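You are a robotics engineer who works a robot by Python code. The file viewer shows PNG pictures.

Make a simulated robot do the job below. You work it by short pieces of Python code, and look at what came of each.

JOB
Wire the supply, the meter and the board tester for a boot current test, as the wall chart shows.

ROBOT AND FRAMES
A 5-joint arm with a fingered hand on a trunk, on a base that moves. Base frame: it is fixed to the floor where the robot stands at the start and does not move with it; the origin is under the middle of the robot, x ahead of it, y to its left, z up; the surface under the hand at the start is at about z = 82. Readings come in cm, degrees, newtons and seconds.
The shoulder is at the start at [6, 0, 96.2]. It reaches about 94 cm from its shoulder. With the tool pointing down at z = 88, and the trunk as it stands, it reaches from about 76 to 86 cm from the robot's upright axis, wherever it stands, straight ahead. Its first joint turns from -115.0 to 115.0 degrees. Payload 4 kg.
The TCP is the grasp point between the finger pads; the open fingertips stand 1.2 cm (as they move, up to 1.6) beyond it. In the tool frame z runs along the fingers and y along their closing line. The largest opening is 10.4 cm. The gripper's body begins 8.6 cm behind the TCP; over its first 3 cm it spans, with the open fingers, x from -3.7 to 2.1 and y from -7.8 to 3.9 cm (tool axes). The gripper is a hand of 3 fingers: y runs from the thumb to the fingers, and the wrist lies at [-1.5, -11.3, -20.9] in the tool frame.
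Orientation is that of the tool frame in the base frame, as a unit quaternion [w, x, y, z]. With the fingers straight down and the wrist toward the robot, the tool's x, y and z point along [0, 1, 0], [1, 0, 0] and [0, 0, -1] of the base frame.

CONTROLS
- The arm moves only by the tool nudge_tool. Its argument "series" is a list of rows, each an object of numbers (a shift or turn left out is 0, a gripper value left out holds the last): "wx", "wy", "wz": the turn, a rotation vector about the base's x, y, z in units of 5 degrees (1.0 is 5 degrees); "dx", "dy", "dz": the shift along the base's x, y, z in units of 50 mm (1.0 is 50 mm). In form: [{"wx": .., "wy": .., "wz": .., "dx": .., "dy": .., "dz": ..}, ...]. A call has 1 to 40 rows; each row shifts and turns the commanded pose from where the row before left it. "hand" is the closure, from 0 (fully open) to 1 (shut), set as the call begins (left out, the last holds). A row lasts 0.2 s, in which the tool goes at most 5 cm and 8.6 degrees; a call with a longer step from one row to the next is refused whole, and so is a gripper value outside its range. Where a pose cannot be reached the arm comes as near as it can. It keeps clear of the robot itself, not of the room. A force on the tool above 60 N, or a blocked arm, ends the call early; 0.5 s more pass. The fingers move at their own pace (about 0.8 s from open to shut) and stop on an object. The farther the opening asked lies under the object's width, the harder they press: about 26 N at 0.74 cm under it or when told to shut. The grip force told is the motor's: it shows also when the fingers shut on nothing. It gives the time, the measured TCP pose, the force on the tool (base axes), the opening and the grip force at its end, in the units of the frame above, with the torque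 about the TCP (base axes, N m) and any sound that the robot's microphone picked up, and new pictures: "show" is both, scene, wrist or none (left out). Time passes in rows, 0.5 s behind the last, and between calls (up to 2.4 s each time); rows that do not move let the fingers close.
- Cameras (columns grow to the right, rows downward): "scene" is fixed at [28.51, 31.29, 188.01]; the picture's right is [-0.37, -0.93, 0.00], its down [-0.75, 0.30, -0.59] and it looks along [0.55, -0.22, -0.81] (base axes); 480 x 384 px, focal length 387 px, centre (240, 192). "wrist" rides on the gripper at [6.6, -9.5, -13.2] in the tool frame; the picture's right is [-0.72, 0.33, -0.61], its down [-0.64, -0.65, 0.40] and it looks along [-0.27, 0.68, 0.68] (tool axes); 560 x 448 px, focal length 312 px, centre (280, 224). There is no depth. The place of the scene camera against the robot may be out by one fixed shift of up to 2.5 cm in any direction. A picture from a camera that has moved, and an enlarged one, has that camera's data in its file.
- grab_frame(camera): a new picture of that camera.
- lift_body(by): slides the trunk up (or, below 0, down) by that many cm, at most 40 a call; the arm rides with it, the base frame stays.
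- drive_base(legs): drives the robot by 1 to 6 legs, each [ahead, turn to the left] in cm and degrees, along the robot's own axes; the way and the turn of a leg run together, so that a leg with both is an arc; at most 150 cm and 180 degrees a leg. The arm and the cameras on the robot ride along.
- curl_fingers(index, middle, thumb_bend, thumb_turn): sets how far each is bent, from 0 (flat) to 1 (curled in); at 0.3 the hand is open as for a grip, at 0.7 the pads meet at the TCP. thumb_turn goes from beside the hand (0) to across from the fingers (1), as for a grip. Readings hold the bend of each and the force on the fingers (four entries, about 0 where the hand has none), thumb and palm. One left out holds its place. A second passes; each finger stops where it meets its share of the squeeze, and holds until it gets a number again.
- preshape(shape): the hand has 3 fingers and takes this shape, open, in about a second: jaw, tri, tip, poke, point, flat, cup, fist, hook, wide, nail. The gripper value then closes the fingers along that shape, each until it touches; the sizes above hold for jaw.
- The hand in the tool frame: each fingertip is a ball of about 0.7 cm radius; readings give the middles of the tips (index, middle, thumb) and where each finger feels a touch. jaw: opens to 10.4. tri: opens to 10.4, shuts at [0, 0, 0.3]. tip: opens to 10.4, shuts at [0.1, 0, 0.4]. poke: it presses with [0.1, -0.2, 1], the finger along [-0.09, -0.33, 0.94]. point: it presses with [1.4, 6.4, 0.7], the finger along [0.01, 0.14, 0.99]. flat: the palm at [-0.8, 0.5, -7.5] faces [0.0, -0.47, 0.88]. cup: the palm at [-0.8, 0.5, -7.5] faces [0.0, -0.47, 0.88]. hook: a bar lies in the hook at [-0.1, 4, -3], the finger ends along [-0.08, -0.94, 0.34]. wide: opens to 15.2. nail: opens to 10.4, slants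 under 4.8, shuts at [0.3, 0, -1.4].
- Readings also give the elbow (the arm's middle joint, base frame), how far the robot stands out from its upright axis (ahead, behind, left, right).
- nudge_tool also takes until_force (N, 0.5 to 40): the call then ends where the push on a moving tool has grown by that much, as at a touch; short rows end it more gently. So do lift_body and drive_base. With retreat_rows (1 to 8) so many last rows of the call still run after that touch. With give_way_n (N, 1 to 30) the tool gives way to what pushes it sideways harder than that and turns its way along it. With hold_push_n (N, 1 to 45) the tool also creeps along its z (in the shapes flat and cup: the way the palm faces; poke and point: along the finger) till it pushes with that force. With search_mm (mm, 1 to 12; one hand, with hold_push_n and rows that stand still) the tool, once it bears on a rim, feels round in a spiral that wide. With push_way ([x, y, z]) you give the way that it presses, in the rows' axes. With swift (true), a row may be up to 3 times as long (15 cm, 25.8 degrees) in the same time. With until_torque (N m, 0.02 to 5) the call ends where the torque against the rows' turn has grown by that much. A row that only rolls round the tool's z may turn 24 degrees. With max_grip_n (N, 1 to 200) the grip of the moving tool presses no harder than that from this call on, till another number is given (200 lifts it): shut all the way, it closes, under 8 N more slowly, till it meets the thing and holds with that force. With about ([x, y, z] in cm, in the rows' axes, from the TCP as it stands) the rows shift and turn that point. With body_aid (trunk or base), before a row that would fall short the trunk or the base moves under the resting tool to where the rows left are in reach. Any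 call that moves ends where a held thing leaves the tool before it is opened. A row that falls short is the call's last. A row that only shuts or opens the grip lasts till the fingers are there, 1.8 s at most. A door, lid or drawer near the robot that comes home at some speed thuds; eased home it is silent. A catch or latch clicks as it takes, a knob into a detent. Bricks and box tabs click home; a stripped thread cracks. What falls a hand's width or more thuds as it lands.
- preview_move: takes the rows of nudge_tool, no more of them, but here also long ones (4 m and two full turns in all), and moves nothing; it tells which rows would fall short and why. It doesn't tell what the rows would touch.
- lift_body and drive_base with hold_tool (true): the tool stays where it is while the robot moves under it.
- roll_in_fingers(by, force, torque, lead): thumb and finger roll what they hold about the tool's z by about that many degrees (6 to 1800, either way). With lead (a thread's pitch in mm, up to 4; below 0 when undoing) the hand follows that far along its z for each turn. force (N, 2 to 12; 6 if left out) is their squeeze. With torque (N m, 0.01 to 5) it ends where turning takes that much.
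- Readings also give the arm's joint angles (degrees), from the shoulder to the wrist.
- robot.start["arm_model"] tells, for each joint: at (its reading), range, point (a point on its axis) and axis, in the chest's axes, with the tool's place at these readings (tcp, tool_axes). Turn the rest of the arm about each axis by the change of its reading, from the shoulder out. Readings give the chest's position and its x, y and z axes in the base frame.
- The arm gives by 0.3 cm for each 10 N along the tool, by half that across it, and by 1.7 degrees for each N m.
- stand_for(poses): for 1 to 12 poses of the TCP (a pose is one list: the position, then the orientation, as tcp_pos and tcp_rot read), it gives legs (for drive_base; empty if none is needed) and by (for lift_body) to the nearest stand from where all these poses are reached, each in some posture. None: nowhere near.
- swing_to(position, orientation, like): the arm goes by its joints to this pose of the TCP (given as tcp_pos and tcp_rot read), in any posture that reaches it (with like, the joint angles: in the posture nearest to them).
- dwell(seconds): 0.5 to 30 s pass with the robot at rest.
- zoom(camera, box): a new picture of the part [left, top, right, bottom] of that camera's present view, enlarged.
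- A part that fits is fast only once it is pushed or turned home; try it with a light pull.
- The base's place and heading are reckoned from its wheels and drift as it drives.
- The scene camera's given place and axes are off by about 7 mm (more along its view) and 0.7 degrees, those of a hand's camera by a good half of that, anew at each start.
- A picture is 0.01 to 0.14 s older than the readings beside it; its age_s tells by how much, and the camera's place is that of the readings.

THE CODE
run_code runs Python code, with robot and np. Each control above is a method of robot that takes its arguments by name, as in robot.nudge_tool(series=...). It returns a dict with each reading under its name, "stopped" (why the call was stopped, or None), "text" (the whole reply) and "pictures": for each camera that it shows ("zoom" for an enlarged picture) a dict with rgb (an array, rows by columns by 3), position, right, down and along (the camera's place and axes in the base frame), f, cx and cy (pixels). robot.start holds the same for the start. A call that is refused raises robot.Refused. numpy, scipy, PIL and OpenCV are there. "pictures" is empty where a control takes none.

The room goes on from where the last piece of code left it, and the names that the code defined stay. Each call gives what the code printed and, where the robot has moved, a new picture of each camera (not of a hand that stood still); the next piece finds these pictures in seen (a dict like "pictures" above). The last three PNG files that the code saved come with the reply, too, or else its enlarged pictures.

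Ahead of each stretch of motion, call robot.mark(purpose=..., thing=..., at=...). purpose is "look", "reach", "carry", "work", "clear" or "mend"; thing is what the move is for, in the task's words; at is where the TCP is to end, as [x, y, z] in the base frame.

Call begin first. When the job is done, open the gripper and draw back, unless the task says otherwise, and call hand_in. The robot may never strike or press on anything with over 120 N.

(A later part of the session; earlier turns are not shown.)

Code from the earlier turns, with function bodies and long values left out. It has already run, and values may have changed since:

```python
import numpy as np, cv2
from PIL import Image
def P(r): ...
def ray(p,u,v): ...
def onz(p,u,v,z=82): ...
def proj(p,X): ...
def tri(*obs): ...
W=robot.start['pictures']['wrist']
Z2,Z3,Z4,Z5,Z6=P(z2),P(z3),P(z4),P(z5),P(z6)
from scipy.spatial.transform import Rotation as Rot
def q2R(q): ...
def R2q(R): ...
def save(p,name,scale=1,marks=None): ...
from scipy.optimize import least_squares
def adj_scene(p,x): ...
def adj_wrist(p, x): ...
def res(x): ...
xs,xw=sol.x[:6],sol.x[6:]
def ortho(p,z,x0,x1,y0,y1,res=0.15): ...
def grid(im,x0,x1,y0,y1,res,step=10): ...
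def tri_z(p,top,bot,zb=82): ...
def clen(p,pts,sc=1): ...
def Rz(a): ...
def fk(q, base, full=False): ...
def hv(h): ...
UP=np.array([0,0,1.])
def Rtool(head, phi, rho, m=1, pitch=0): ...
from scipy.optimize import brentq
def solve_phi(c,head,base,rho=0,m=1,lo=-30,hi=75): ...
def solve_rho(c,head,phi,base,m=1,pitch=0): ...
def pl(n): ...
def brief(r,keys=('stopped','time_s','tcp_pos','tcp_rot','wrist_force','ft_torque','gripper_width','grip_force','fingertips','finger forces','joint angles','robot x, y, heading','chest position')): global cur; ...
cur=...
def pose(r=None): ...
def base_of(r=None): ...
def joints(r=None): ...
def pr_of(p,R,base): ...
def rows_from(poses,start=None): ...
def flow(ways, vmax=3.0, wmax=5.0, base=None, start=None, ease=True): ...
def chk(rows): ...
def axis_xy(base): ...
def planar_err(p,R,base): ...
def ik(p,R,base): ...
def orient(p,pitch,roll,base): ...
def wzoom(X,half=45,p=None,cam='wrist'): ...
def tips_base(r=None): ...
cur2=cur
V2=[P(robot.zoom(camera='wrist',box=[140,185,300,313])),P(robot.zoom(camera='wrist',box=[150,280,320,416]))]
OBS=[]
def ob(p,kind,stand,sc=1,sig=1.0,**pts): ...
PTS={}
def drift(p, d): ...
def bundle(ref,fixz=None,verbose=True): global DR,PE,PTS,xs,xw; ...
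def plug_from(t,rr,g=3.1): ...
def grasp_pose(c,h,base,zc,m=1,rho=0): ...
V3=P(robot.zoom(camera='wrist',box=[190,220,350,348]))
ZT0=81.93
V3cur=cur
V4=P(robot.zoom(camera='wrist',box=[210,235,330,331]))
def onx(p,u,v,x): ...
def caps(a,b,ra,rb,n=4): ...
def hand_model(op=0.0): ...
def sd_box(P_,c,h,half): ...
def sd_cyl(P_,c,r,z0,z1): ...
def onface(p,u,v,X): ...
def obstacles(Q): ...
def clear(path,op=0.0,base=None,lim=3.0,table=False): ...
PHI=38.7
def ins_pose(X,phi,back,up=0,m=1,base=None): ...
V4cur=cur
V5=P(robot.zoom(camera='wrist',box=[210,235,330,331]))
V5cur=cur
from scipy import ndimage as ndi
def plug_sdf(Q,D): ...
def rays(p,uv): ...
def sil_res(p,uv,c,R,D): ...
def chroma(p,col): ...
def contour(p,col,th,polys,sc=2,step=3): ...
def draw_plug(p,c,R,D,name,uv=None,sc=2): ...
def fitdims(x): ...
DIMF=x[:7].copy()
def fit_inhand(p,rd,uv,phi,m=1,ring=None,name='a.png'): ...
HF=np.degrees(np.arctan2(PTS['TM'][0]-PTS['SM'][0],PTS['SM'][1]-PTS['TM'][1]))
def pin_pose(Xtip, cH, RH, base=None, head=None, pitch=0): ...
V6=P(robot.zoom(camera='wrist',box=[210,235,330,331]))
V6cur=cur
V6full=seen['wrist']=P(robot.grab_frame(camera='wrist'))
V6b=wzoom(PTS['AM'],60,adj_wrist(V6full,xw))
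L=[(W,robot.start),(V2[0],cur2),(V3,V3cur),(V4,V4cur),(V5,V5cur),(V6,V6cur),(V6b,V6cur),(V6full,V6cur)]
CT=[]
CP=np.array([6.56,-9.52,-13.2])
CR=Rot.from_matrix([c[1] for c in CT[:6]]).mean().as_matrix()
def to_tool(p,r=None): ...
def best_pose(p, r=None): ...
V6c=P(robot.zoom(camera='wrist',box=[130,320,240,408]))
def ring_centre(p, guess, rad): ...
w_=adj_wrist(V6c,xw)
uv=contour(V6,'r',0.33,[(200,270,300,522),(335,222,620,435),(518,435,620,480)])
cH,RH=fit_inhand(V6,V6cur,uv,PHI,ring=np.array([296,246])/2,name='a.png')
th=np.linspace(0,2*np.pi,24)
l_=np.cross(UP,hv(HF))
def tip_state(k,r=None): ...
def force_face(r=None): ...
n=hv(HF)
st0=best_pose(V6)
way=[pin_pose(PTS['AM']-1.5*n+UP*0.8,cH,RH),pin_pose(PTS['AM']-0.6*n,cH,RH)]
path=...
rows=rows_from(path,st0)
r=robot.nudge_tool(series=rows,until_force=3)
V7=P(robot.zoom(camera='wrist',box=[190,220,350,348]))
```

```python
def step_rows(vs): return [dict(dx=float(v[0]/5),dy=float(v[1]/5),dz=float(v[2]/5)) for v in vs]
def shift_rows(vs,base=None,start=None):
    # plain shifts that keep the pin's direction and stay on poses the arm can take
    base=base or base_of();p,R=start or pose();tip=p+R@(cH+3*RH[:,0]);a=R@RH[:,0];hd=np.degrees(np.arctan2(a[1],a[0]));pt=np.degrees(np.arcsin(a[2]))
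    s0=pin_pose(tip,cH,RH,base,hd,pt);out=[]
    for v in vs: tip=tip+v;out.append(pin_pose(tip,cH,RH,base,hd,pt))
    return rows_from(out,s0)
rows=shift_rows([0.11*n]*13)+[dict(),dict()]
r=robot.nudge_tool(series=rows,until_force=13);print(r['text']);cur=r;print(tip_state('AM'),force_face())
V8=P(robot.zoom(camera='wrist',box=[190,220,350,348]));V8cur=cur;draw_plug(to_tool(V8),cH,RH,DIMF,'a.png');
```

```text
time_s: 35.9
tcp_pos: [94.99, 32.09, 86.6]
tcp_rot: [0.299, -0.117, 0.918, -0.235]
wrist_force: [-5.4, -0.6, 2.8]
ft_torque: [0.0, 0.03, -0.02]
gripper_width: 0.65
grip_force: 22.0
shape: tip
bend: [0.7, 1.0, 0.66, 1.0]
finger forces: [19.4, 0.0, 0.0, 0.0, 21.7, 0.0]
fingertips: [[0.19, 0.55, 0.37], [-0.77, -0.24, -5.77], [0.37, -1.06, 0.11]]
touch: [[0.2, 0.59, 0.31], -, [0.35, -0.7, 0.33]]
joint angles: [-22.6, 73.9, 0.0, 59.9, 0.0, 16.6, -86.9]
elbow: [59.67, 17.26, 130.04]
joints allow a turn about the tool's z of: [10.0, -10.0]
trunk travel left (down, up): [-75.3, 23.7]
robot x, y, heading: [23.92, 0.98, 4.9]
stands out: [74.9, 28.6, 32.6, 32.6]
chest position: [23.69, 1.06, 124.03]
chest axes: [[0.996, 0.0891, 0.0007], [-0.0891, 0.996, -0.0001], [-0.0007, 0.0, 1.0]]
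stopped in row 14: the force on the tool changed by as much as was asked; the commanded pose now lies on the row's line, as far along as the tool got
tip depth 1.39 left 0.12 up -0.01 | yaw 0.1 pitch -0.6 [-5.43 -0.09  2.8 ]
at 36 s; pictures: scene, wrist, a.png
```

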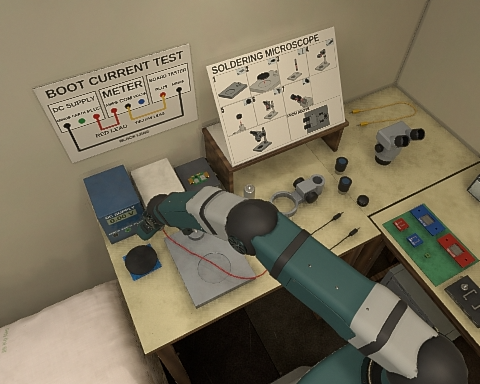

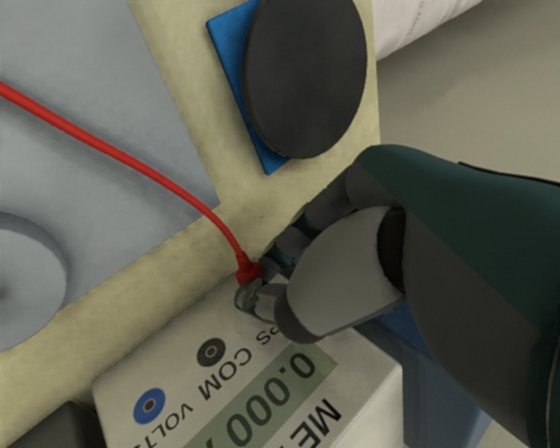

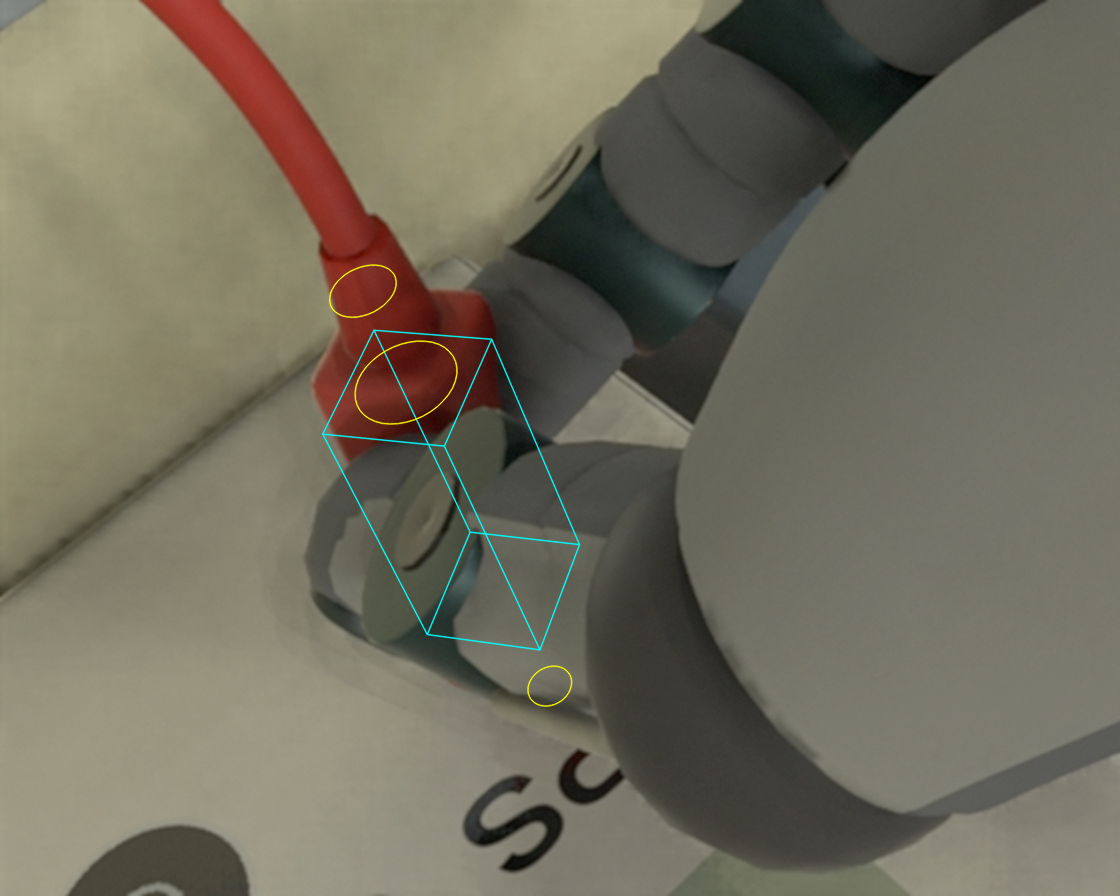

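```python
def fit_world(p,uv,k,ring=None,roll0=30,name='a.png',d0=1.2):
    # plug pose when its pin is on the socket's axis (loosely), from the outline
    pw=adj_wrist(p,xw);n=hv(HF);l=np.cross(UP,n);F=np.stack([n,l,UP],1)
    def mk(x):
        R=F@Rot.from_euler('zyx',[x[5],x[4],0],degrees=True).as_matrix()@Rot.from_euler('x',x[3],degrees=True).as_matrix();tip=PTS[k]+F@x[:3];return tip-3*R[:,0],R
    def f(x):
        c,R=mk(x);r=[sil_res(pw,uv,c,R,DIMF)/0.03,x[1:3]/0.07,x[4:]/4,[(x[3]-roll0)/15]]
        if ring is not None: r.append((proj(pw,c-R[:,0]*(DIMF[0]+DIMF[4]))-ring)/1.5)
        return np.concatenate(r)
    s_=least_squares(f,np.array([d0,0.01,0.01,roll0,0.1,0.1]),loss='soft_l1',diff_step=1e-4,x_scale=[.1,.1,.1,2,2,2]);x=s_.x
    print('depth,left,up',x[:3],'roll,pitch(down),yaw',x[3:],'+-',np.sqrt(np.diag(np.linalg.inv(s_.jac.T@s_.jac))),'rms',np.sqrt(np.mean(s_.fun**2)).round(2))
    if name: draw_plug(pw,*mk(x),DIMF,name,uv)
    return mk(x)
uv=contour(V7,'r',0.33,[(300,295,375,485),(405,255,600,420)]);fit_world(V7,uv,'AM',np.array([378,275])/2,-30,None,0.5)
uv=contour(V8,'r',0.33,[(280,255,350,450),(385,222,600,400)]);fit_world(V8,uv,'AM',np.array([354,237])/2,-30)
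V8c=P(robot.zoom(camera='wrist',box=[125,335,235,423]));w_=adj_wrist(V8c,xw)
for k in('CO','VO'):
    g=proj(w_,PTS[k]);rad=0.27*V8c['f']/np.linalg.norm(PTS[k]-w_['position']);c=ring_centre(V8c,g,rad);print(k,g,c,onface(w_,*c,PTS[k])-PTS[k])
Image.fromarray(V8c['rgb']).save('b.png')
```

```text
depth,left,up [ 0.68  0.06 -0.01] roll,pitch(down),yaw [-32.42  -0.03  -2.29] +- [0.09 0.04 0.06 2.   1.12 0.5 ] rms 0.49
depth,left,up [ 1.38 -0.02 -0.05] roll,pitch(down),yaw [-38.07  -2.64  -3.15] +- [0.1  0.04 0.08 2.31 1.41 0.62] rms 1.04
CO [425.87  82.83] [438.15  84.71] [-0.01  0.09  0.13]
VO [106.93 358.31] [123.6  357.91] [-0.01  0.13  0.13]
at 36 s; pictures: a.png, b.png
```

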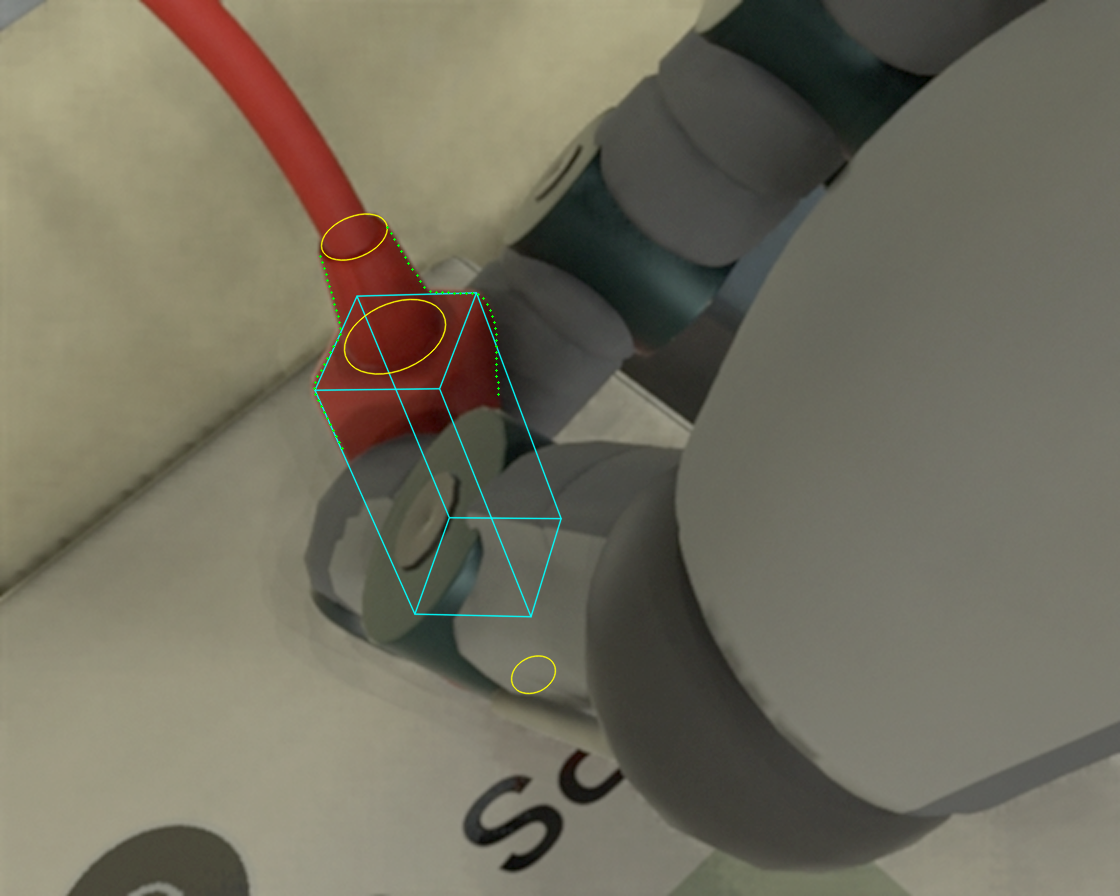

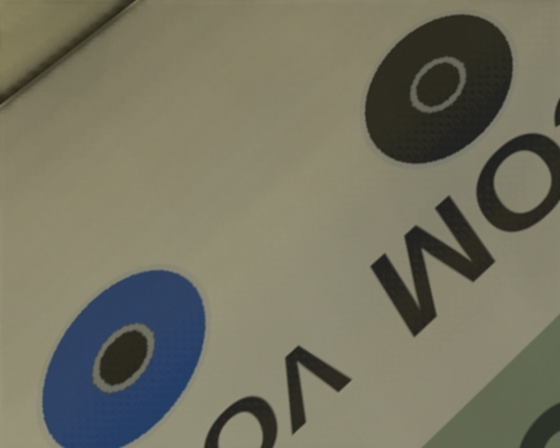

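```python
Z2b=P(robot.zoom(camera="scene",box=[75,145,235,273]))
def shift_of(A,Bm,box):
    x0,y0,x1,y1=box;a=cv2.cvtColor(A['rgb'],cv2.COLOR_RGB2GRAY).astype(np.float32);b=cv2.cvtColor(Bm['rgb'],cv2.COLOR_RGB2GRAY).astype(np.float32)
    Wm=np.eye(2,3,dtype=np.float32);_,Wm=cv2.findTransformECC(a[y0:y1,x0:x1],b[y0:y1,x0:x1],Wm,cv2.MOTION_TRANSLATION);return Wm[:,2]
print('meter',shift_of(Z2,Z2b,(160,30,295,95)),'supply',shift_of(Z2,Z2b,(15,50,160,130)),'px; about 10 px per cm')
Image.fromarray(np.hstack([Z2['rgb'],Z2b['rgb']])).resize((1920,768)).save('a.png')
```

```text
meter [ 0.09 -0.02] supply [0.02 0.06] px; about 10 px per cm
at 36 s; pictures: a.png
```

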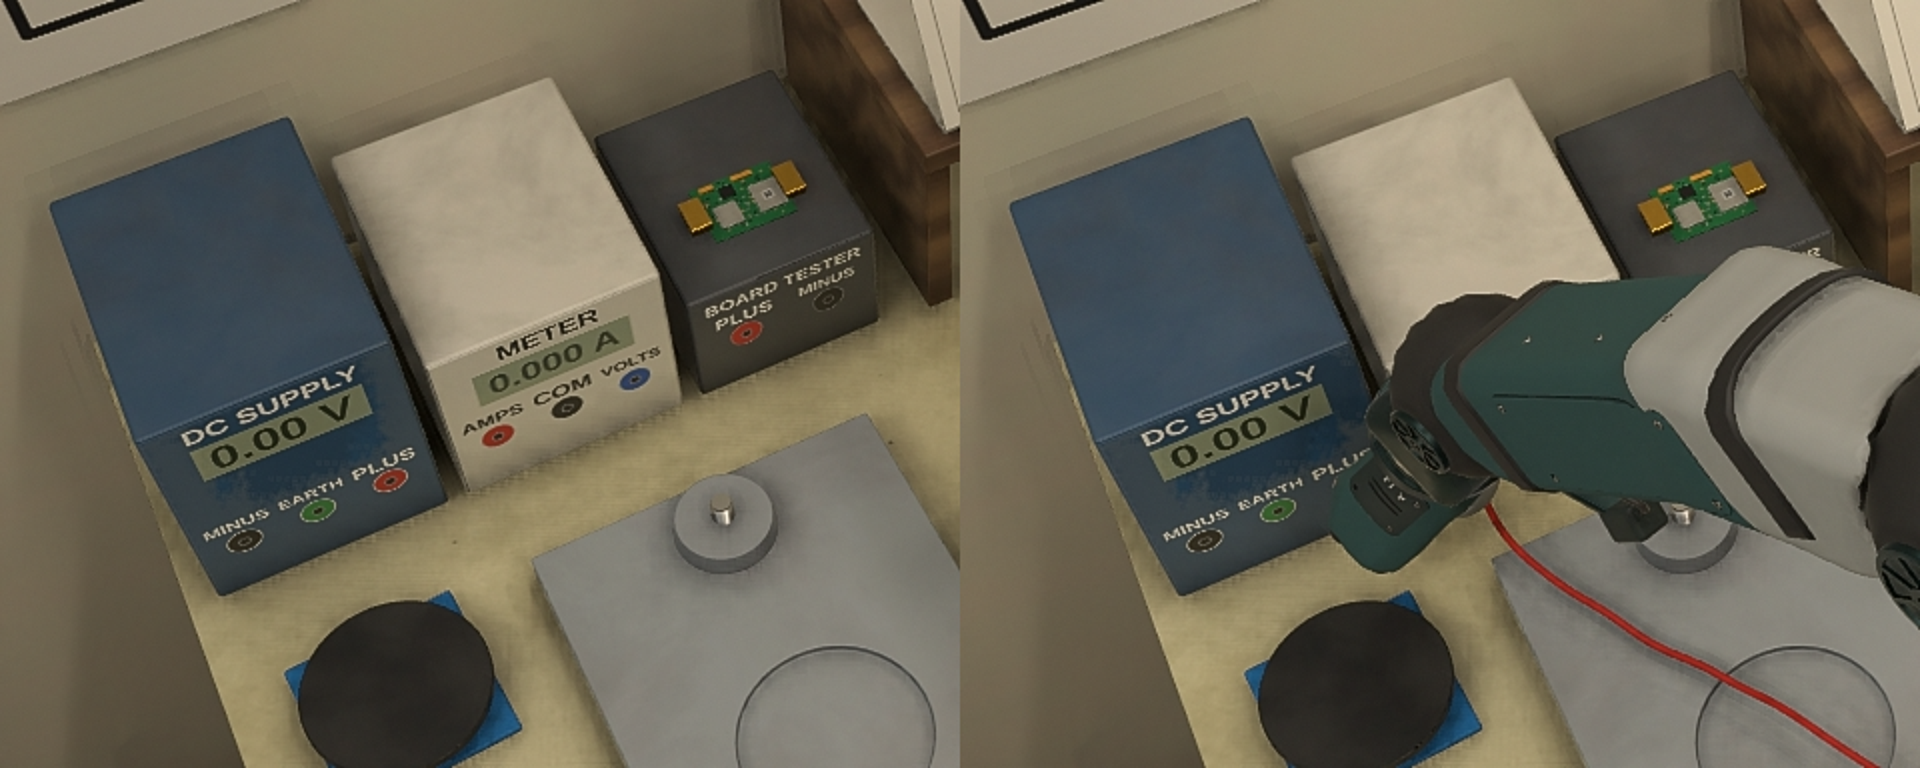

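```python
r=robot.nudge_tool(series=[dict()]*6,hold_push_n=17,push_way=[float(x) for x in n]);print(r['text']);cur=r;print(tip_state('AM'),force_face())
V9=P(robot.zoom(camera='wrist',box=[190,220,350,348]));V9cur=cur
V9c=P(robot.zoom(camera='wrist',box=[125,335,235,423]));w_=adj_wrist(V9c,xw)
for k in('CO','VO'):
    g=proj(w_,PTS[k]);rad=0.27*V9c['f']/np.linalg.norm(PTS[k]-w_['position']);c=ring_centre(V9c,g+[8,0],rad);print(k,g,c,onface(w_,*c,PTS[k])-PTS[k])
draw_plug(to_tool(V9),cH,RH,DIMF,'a.png');
```

```text
time_s: 37.3
tcp_pos: [95.22, 32.07, 86.73]
tcp_rot: [0.298, -0.117, 0.918, -0.235]
wrist_force: [-16.4, -2.3, 2.3]
mean force: [-13.13, -2.59, 3.26]
ft_torque: [-0.03, 0.08, -0.03]
gripper_width: 0.64
grip_force: 22.0
shape: tip
bend: [0.7, 1.0, 0.66, 1.0]
finger forces: [19.4, 0.1, 0.0, 0.0, 23.1, 0.0]
fingertips: [[0.3, 0.62, 0.27], [-0.77, -0.24, -5.77], [0.36, -1.02, 0.21]]
touch: [[0.34, 0.58, 0.31], -, [0.41, -0.65, 0.15]]
joint angles: [-22.5, 74.7, 0.0, 58.2, 0.0, 17.8, -86.9]
elbow: [59.51, 17.19, 129.44]
joints allow a turn about the tool's z of: [10.0, -10.0]
trunk travel left (down, up): [-75.3, 23.7]
robot x, y, heading: [23.9, 0.98, 4.9]
stands out: [75.1, 28.6, 32.6, 32.6]
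chest position: [23.53, 1.02, 124.03]
chest axes: [[0.996, 0.0895, 0.0017], [-0.0895, 0.996, 0.0001], [-0.0017, -0.0002, 1.0]]
tip depth 1.61 left 0.07 up 0.11 | yaw 0.0 pitch -0.7 [-13.32  -1.34   3.26]
CO [422.06  78.32] [426.01  75.44] [-0.    0.05  0.01]
VO [103.74 352.67] [108.06 349.13] [-0.    0.05  0.  ]
at 37 s; pictures: scene, wrist, a.png
```

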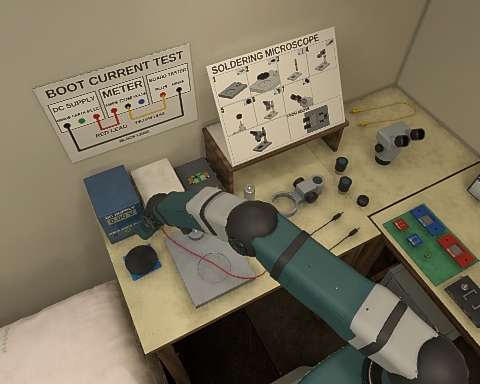

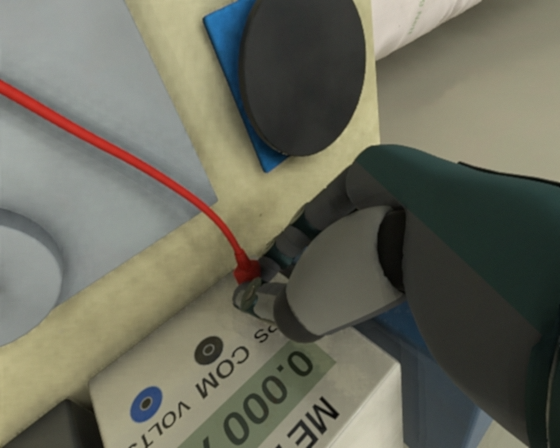

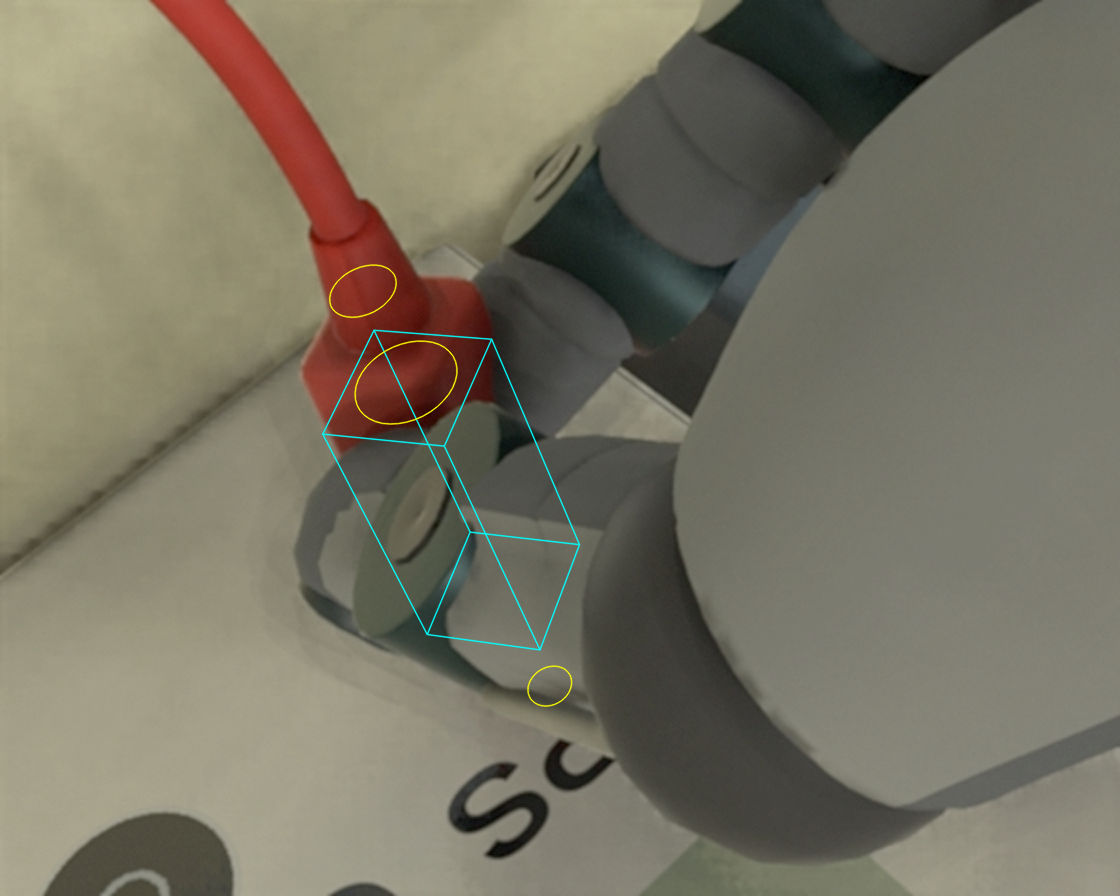

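```python
r=robot.nudge_tool(series=step_rows([-0.25*n]*2));brief(r,('stopped','tcp_pos','wrist_force','grip_force'));print(tip_state('AM'))
B=base_of();p0,R0_=pose();pr0=np.array(pr_of(p0,R0_,B))
c,h=plug_from(PTS['r1t'],PTS['r1r'],3.0);pg,Rg,phi=grasp_pose(c,h,B,82.85);print(pg,phi)
pre=pg+[0,0,5.5];pr1=np.array(pr_of(pre,Rg,B))
out=p0-3.2*R0_[:,2]+[0,0,0.8]
path=[(p0,R0_)]*2+flow([(out,pr0),(np.array([83,24,95.]),pr0),(np.array([74.5,7,95.]),pr0*0.55+pr1*0.45),(np.array([76,-6,91.5]),pr0*0.1+pr1*0.9),(pre,pr1)],vmax=2.6)
rows=rows_from(path);chk(rows);print(clear(path,0.5,lim=4));print(robot.preview_move(series=rows)['text'])
```

```text
stopped : None
tcp_pos : [95.07, 32.03, 86.7]
wrist_force : [-5.9, -2.8, 3.5]
grip_force : 22.4
* touch : [[0.19, 0.59, 0.3], None, [0.2, -0.57, 0.15]]
* joints allow a turn about the tool's z of : [10.0, -10.0]
tip depth 1.46 left 0.06 up 0.08 | yaw 0.3 pitch -0.8
[ 78.96 -12.15  83.18] 28.38292059436875
29 rows, max step 2.83 7.28
{'supply': (1.9, 'index', 1), 'meter': (1.0, 'index', 0), 'plate': (3.8, 'index', 0), 'ring': (2.6, 'index', 28), 'disc': (3.1, 'index', 0)}
every row is in reach
fingertips at the last pose, as now bent (base frame): [[79.7, -11.9, 88.2], [78.3, -10.2, 94.1], [78.1, -12.3, 88.3]]
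at 38 s; pictures: scene, wrist
```

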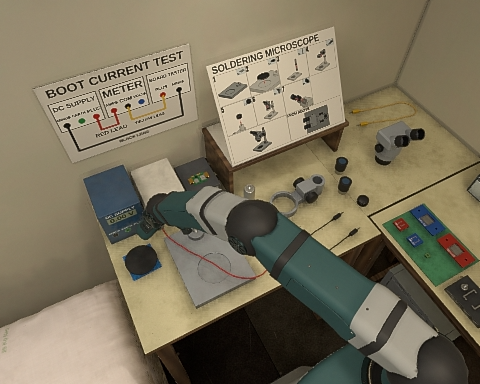

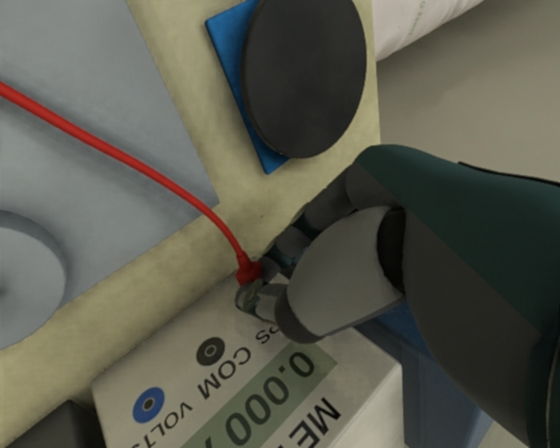

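```python
w1=p0+np.array([-4.2,0.3,7.0])
path=[(p0-0.25*n,R0_)]*3+flow([(out,pr0),(w1,pr0)],vmax=1.8,start=(p0-0.25*n,R0_));rows=rows_from(path);chk(rows)
robot.mark(purpose='clear',thing='red lead, first plug',at=[float(x) for x in w1])
r=robot.nudge_tool(series=rows,hand=0.795);brief(r)
Vf=P(robot.grab_frame(camera='wrist'));V10=wzoom(PTS['AM']-1.5*n,60,adj_wrist(Vf,xw))
F=np.stack([n,np.cross(UP,n),UP],1)
draw_plug(adj_wrist(V10,xw),PTS['AM']-1.4*n,F@Rot.from_euler('x',-35,degrees=True).as_matrix(),DIMF,'a.png');save(V10,'b.png',2)
```

```text
10 rows, max step 1.4 0.56
stopped : None
time_s : 40.2
tcp_pos : [90.94, 32.56, 93.58]
tcp_rot : [0.305, -0.131, 0.915, -0.229]
wrist_force : [-0.7, -0.1, -0.2]
ft_torque : [-0.01, -0.03, -0.02]
gripper_width : 2.26
grip_force : 0.1
fingertips : [[0.01, 1.8, 0.32], [-0.93, -0.4, -4.77], [-0.01, -1.88, 0.22]]
finger forces : [0.1, 0.0, 0.0, 0.1, 0.0, 0.0]
joint angles : [-24.5, 59.6, 0.0, 76.8, 0.0, 13.7, -86.9]
robot x, y, heading : [23.9, 0.98, 4.9]
chest position : [23.63, 1.0, 123.93]
* joints allow a turn about the tool's z of : [0.0, -10.0]
at 40 s; pictures: scene, wrist, a.png, b.png
```

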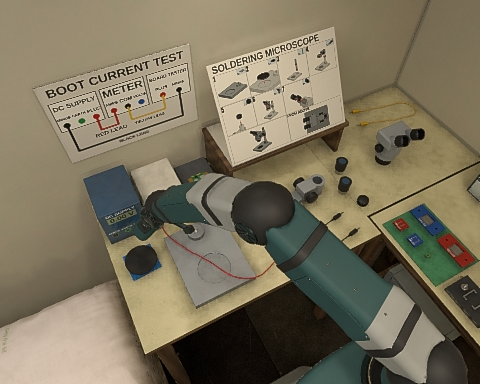

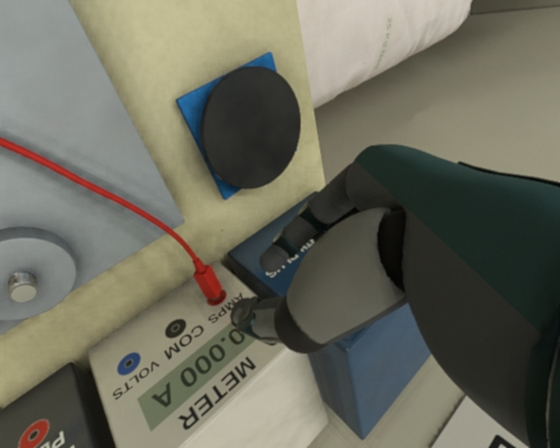

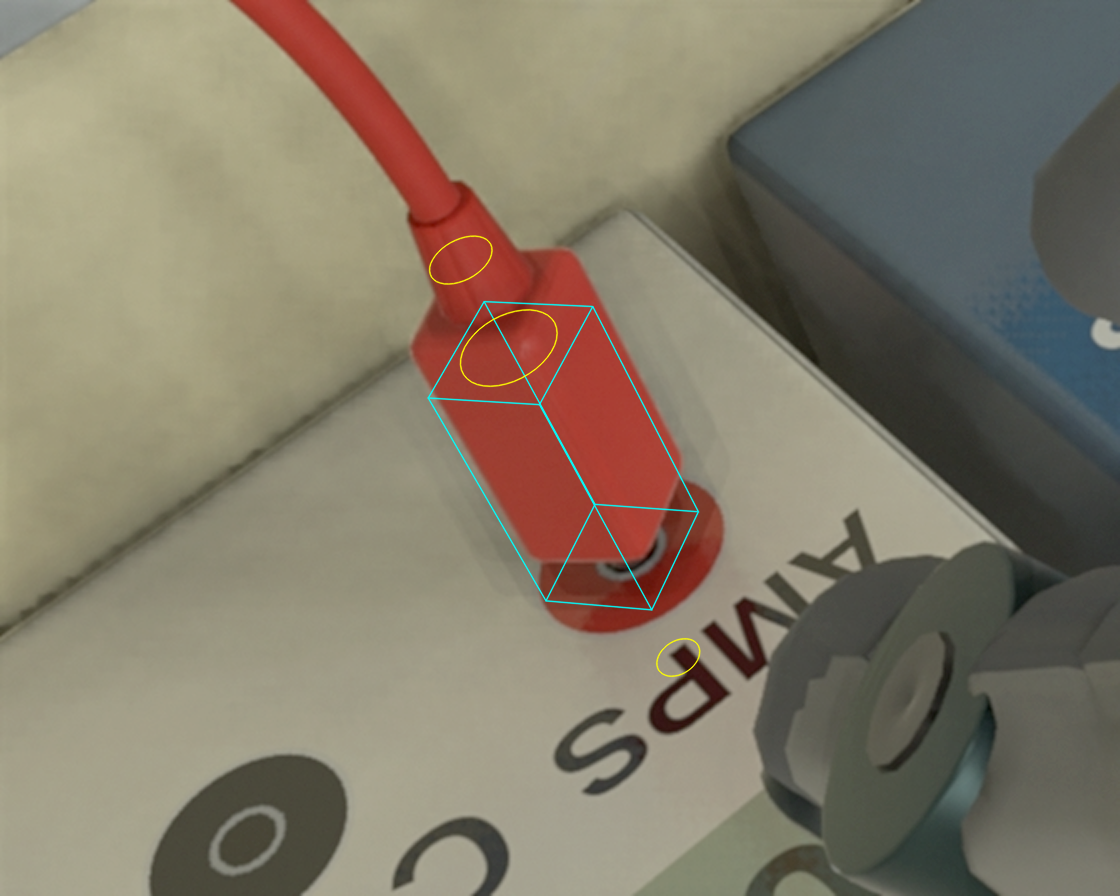

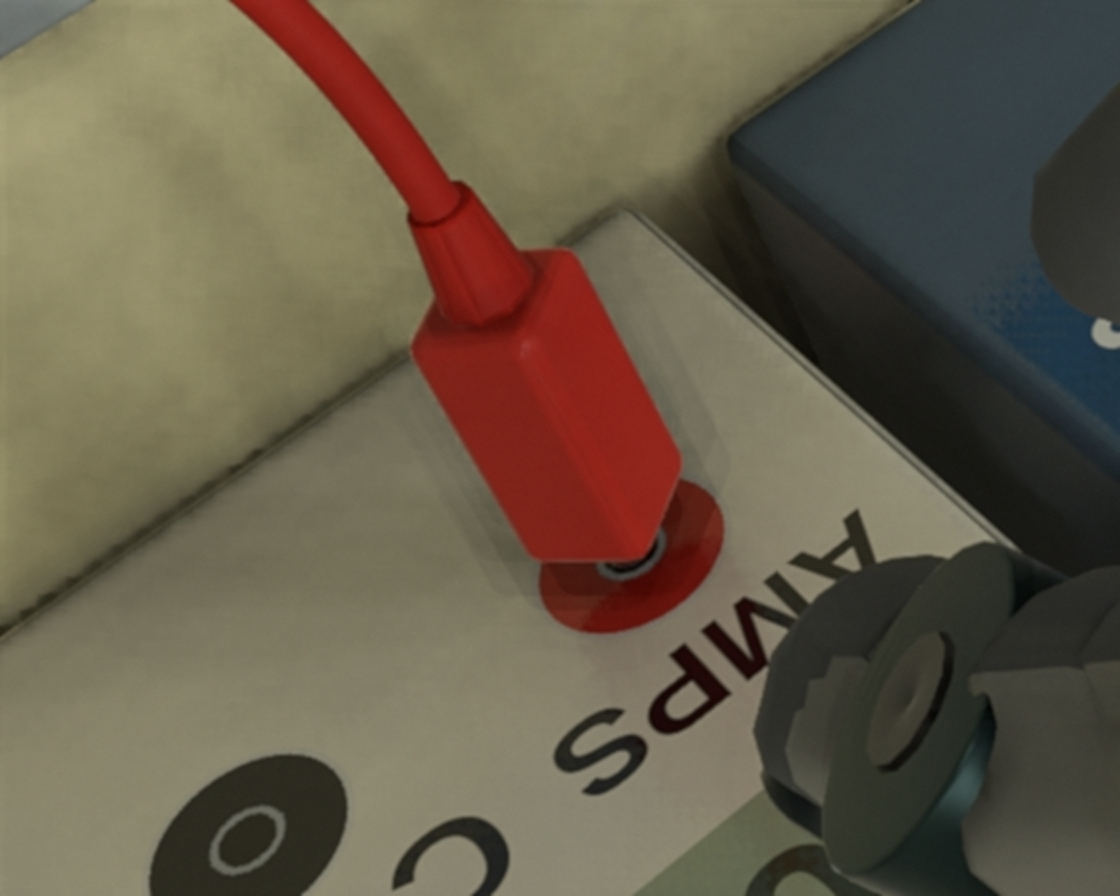

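```python
def axis_depth(p,uv,k,corr=np.zeros(3)):
    o,d=ray(adj_wrist(p,xw),*uv);o=o+corr;n=hv(HF);A=np.stack([n,-d],1);t=np.linalg.lstsq(A,o-PTS[k],rcond=None)[0]
    return round(t[0]+5.42,2),(o+t[1]*d-(PTS[k]+t[0]*n)).round(2)
print('V7',axis_depth(V7,np.array([378,275])/2,'AM'))
print('V8',axis_depth(V8,np.array([354,237])/2,'AM',-np.array([0,0.11,0.13])))
print('V9',axis_depth(V9,np.array([342,221])/2,'AM',-np.array([0,0.05,0.0])))
w_=adj_wrist(V10,xw);e=onface(w_,247/2,840/2,PTS['CO'])-PTS['CO'];print(e)
print('V10',axis_depth(V10,np.array([438,202])/2,'AM',-e))
uv=contour(V10,'r',0.33,[(380,220,535,550),(470,190,700,470)]);fit_world(V10,uv,'AM',np.array([438,202])/2,-35,'a.png',1.0)
```

```text
V7 (np.float64(0.6), array([-0.02,  0.24,  0.08]))
V8 (np.float64(1.01), array([-0.  ,  0.03,  0.01]))
V9 (np.float64(1.01), array([-0.01,  0.13,  0.04]))
[-0.01  0.09 -0.07]
V10 (np.float64(1.07), array([ 0.  , -0.02, -0.  ]))
depth,left,up [1.06 0.09 0.03] roll,pitch(down),yaw [-39.6   -0.72   0.21] +- [0.08 0.02 0.06 2.02 1.32 0.3 ] rms 0.24
at 40 s; pictures: a.png
```

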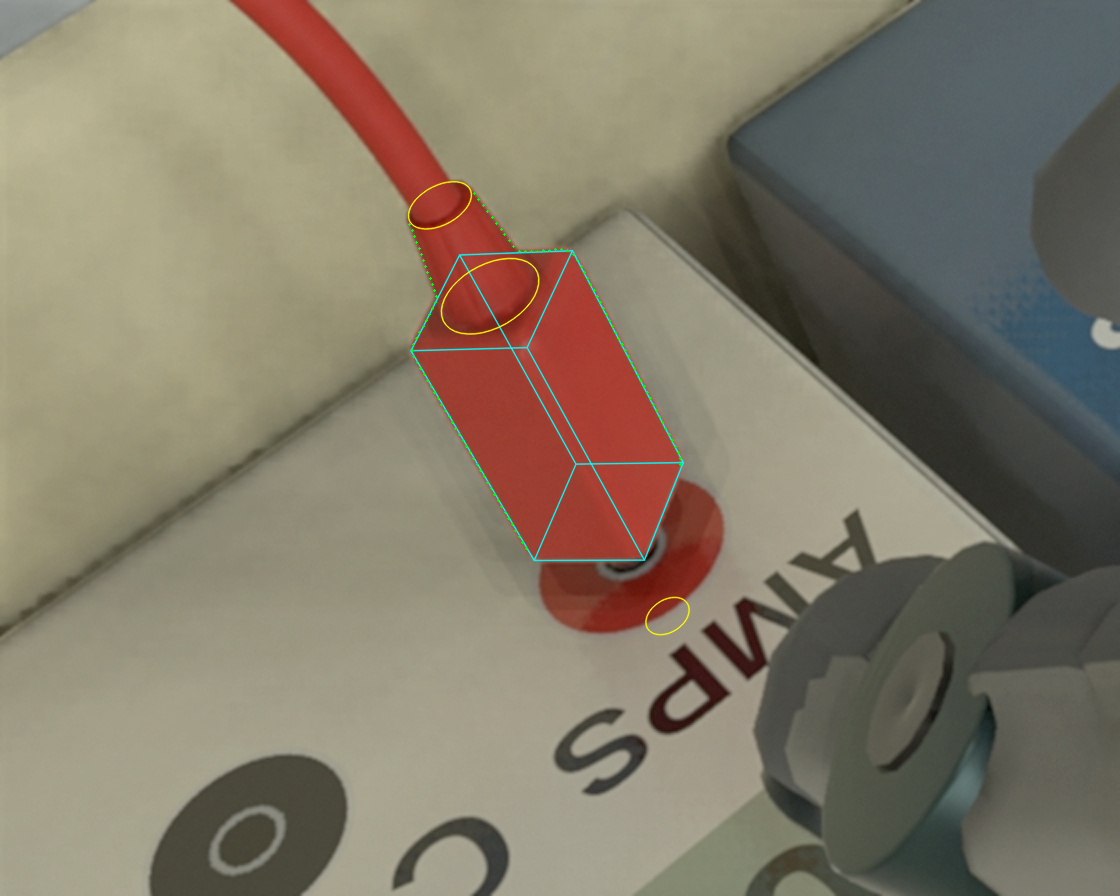

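```python
def hold_pose(X,phi,m=1,base=None):
    base=base or base_of();off=np.array([0,-0.1,0.37])
    def mk(ro):
        R=Rtool(HF,phi,ro,m);return X-R@off,R
    return mk(brentq(lambda ro:planar_err(*mk(ro),base),-30,85))
l=np.cross(UP,n)
pg,Rg=hold_pose(PTS['AM']-2.4*n+0.03*l,38)
path=flow([(pg-2.6*Rg[:,2]+[0,0,0.5],Rg),(pg,Rg)],vmax=1.3);rows=rows_from(path);chk(rows)
robot.mark(purpose='mend',thing='red plug in meter AMPS, press it home',at=[float(x) for x in pg])
r=robot.nudge_tool(series=rows);brief(r,('stopped','tcp_pos','wrist_force','finger forces'));print(pg)
def look(k,name='a.png',box=[190,220,350,348]):
    V=P(robot.zoom(camera='wrist',box=box));save(V,name,2);return V
Va=look('AM','a.png')
if not r['stopped'] and max(r['finger forces'])<2:
    r=robot.nudge_tool(series=[dict()]*4,hand=1.0,max_grip_n=200);brief(r,('stopped','tcp_pos','wrist_force','finger forces','grip_force','fingertips'));print(force_face())
    Vb=look('AM','b.png')
```

```text
9 rows, max step 1.12 0.54
stopped : None
tcp_pos : [94.75, 31.75, 86.19]
wrist_force : [0.2, -0.4, -0.2]
finger forces : [0.0, 0.0, 0.0, 0.0, 0.0, 0.1]
* joints allow a turn about the tool's z of : [10.0, -10.0]
[94.59 31.7  86.14]
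stopped : None
tcp_pos : [94.77, 31.71, 86.22]
wrist_force : [0.7, -0.2, 1.1]
finger forces : [23.4, 0.0, 0.0, 0.0, 24.1, 0.0]
grip_force : 26.0
fingertips : [[0.14, 0.93, 0.33], [-0.96, -0.29, -5.41], [0.09, -1.08, 0.17]]
* mean force : [0.49, -0.36, 0.23]
* touch : [[0.06, 0.47, 0.34], None, [-0.03, -0.72, 0.29]]
* joints allow a turn about the tool's z of : [10.0, -10.0]
[ 0.45 -0.4   0.23]
at 44 s; pictures: scene, wrist, a.png, b.png
```

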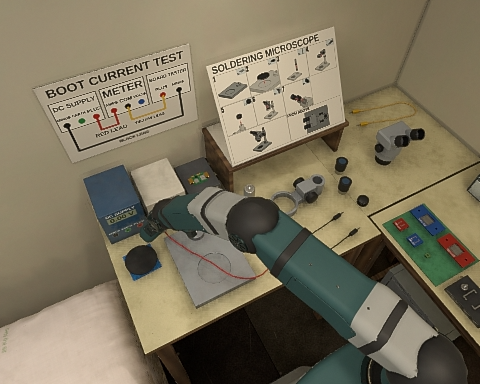

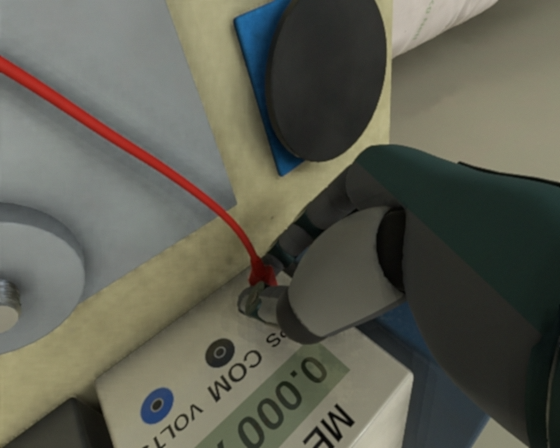

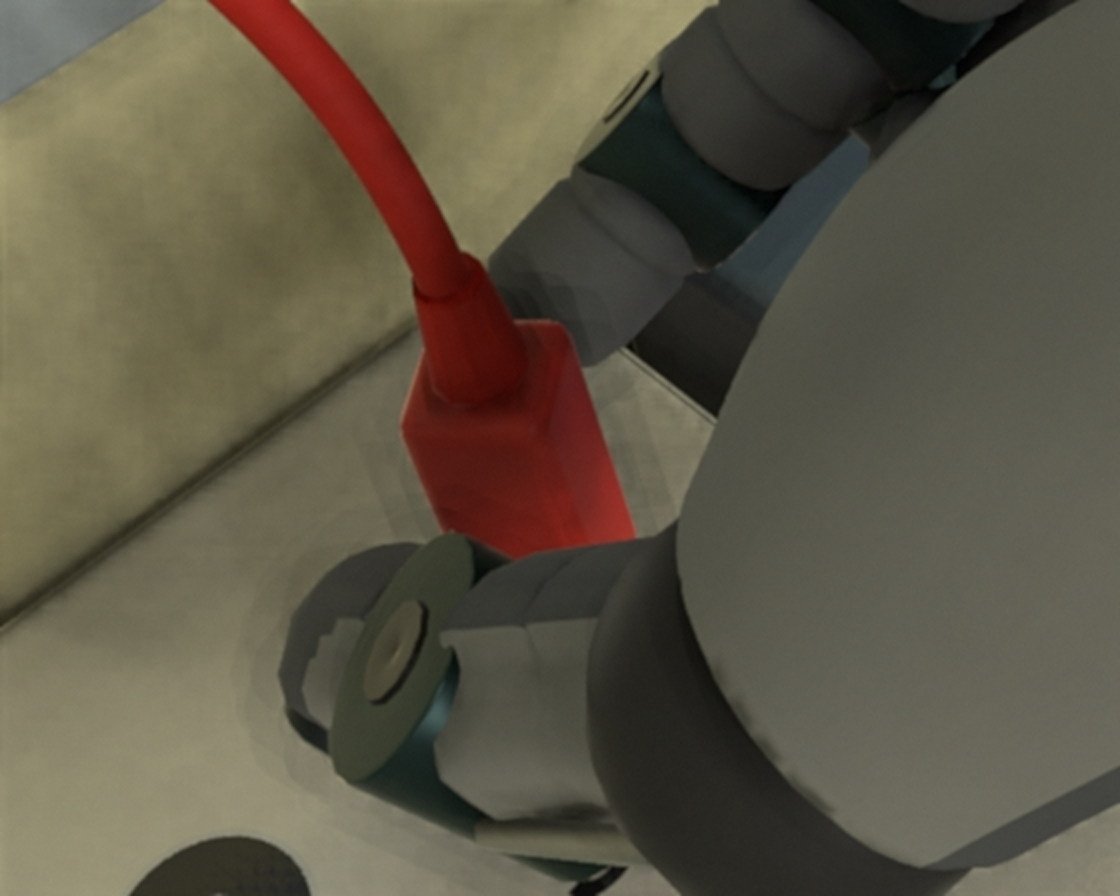

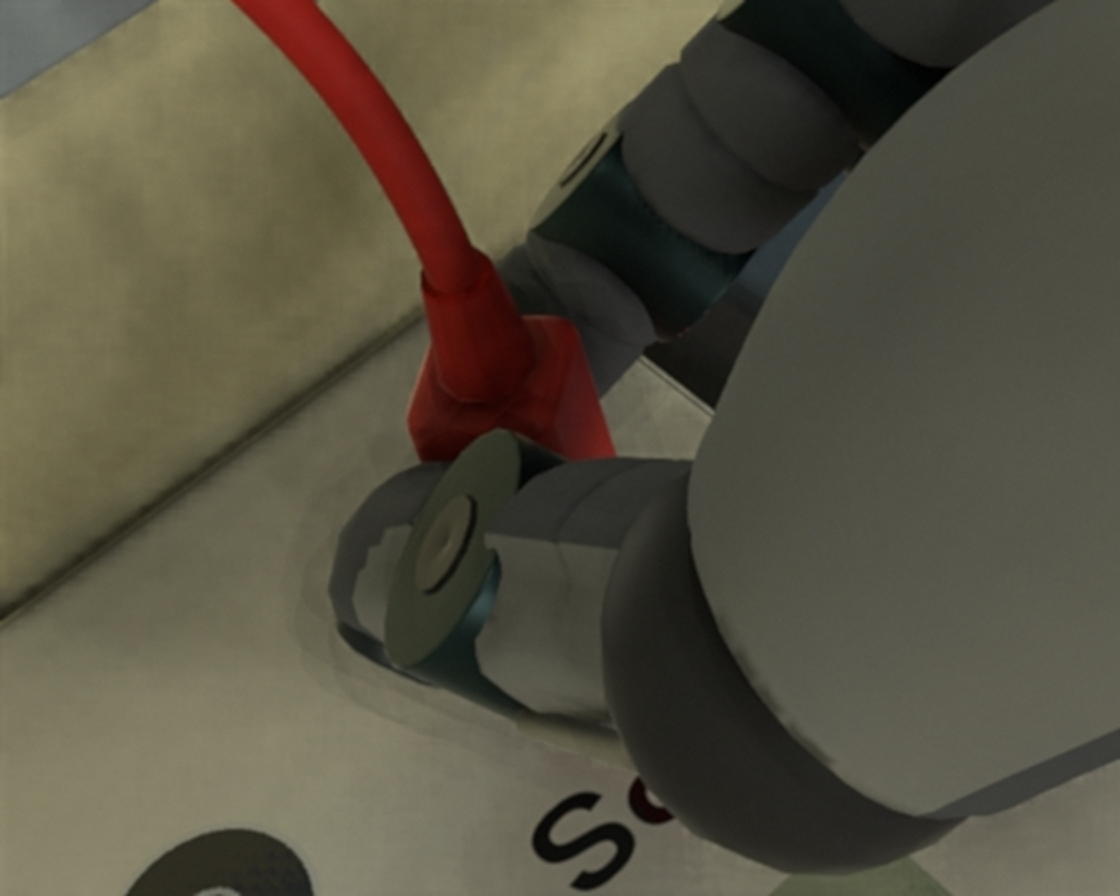

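```python
def ring_of(V,guess,col='r'):
    return np.array(guess)/2
def face_corr(keys=('CO','VO')):
    Vf=adj_wrist(P(robot.grab_frame(camera='wrist')),xw);es=[]
    for k in keys:
        V=wzoom(PTS[k],48,Vf);w_=adj_wrist(V,xw);g=proj(w_,PTS[k]);rad=0.27*V['f']/np.linalg.norm(PTS[k]-w_['position']);c=ring_centre(V,g,rad);es.append(onface(w_,*c,PTS[k])-PTS[k])
    return np.mean(es,0)
def track(Va,Vb,uv,half=22):
    u,v=np.round(uv).astype(int);a=chroma(Va,'r').astype(np.float32);b=chroma(Vb,'r').astype(np.float32)
    T=a[v-half:v+half,u-half:u+half];m=cv2.matchTemplate(b,T,cv2.TM_CCOEFF_NORMED);j,i=np.unravel_index(m.argmax(),m.shape)
    return np.array(uv)+[i+half-u,j+half-v]
ringb=np.array([457,273])/2
print('before',axis_depth(Vb,ringb,'AM',-face_corr()))
r=robot.nudge_tool(series=[dict()]*8,hold_push_n=14,push_way=[float(x) for x in n]);brief(r,('stopped','tcp_pos','wrist_force','ft_torque','finger forces','grip_force','fingertips'));print(force_face())
Vc=look('AM');g=track(Vb,Vc,ringb+[5,12])-[5,12];print(g*2,axis_depth(Vc,g,'AM',-face_corr()))
```

```text
before (np.float64(1.16), array([ 0.  , -0.02, -0.01]))
stopped : None
tcp_pos : [95.51, 31.77, 86.13]
wrist_force : [-9.2, 0.4, -0.2]
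ft_torque : [0.01, 0.03, -0.03]
finger forces : [25.6, 0.0, 0.1, 0.0, 25.2, 0.0]
grip_force : 25.9
fingertips : [[0.15, 0.82, 0.3], [-0.84, -0.25, -5.76], [0.12, -1.22, 0.13]]
* mean force : [-9.34, -0.43, 0.43]
* touch : [[0.07, 0.45, 0.33], None, [0.23, -0.7, 0.31]]
* joints allow a turn about the tool's z of : [10.0, -10.0]
* heard : snap
[-9.34  0.45  0.43]
[437. 261.] (np.float64(1.62), array([ 0.01, -0.08, -0.03]))
at 47 s; pictures: scene, wrist, a.png
```

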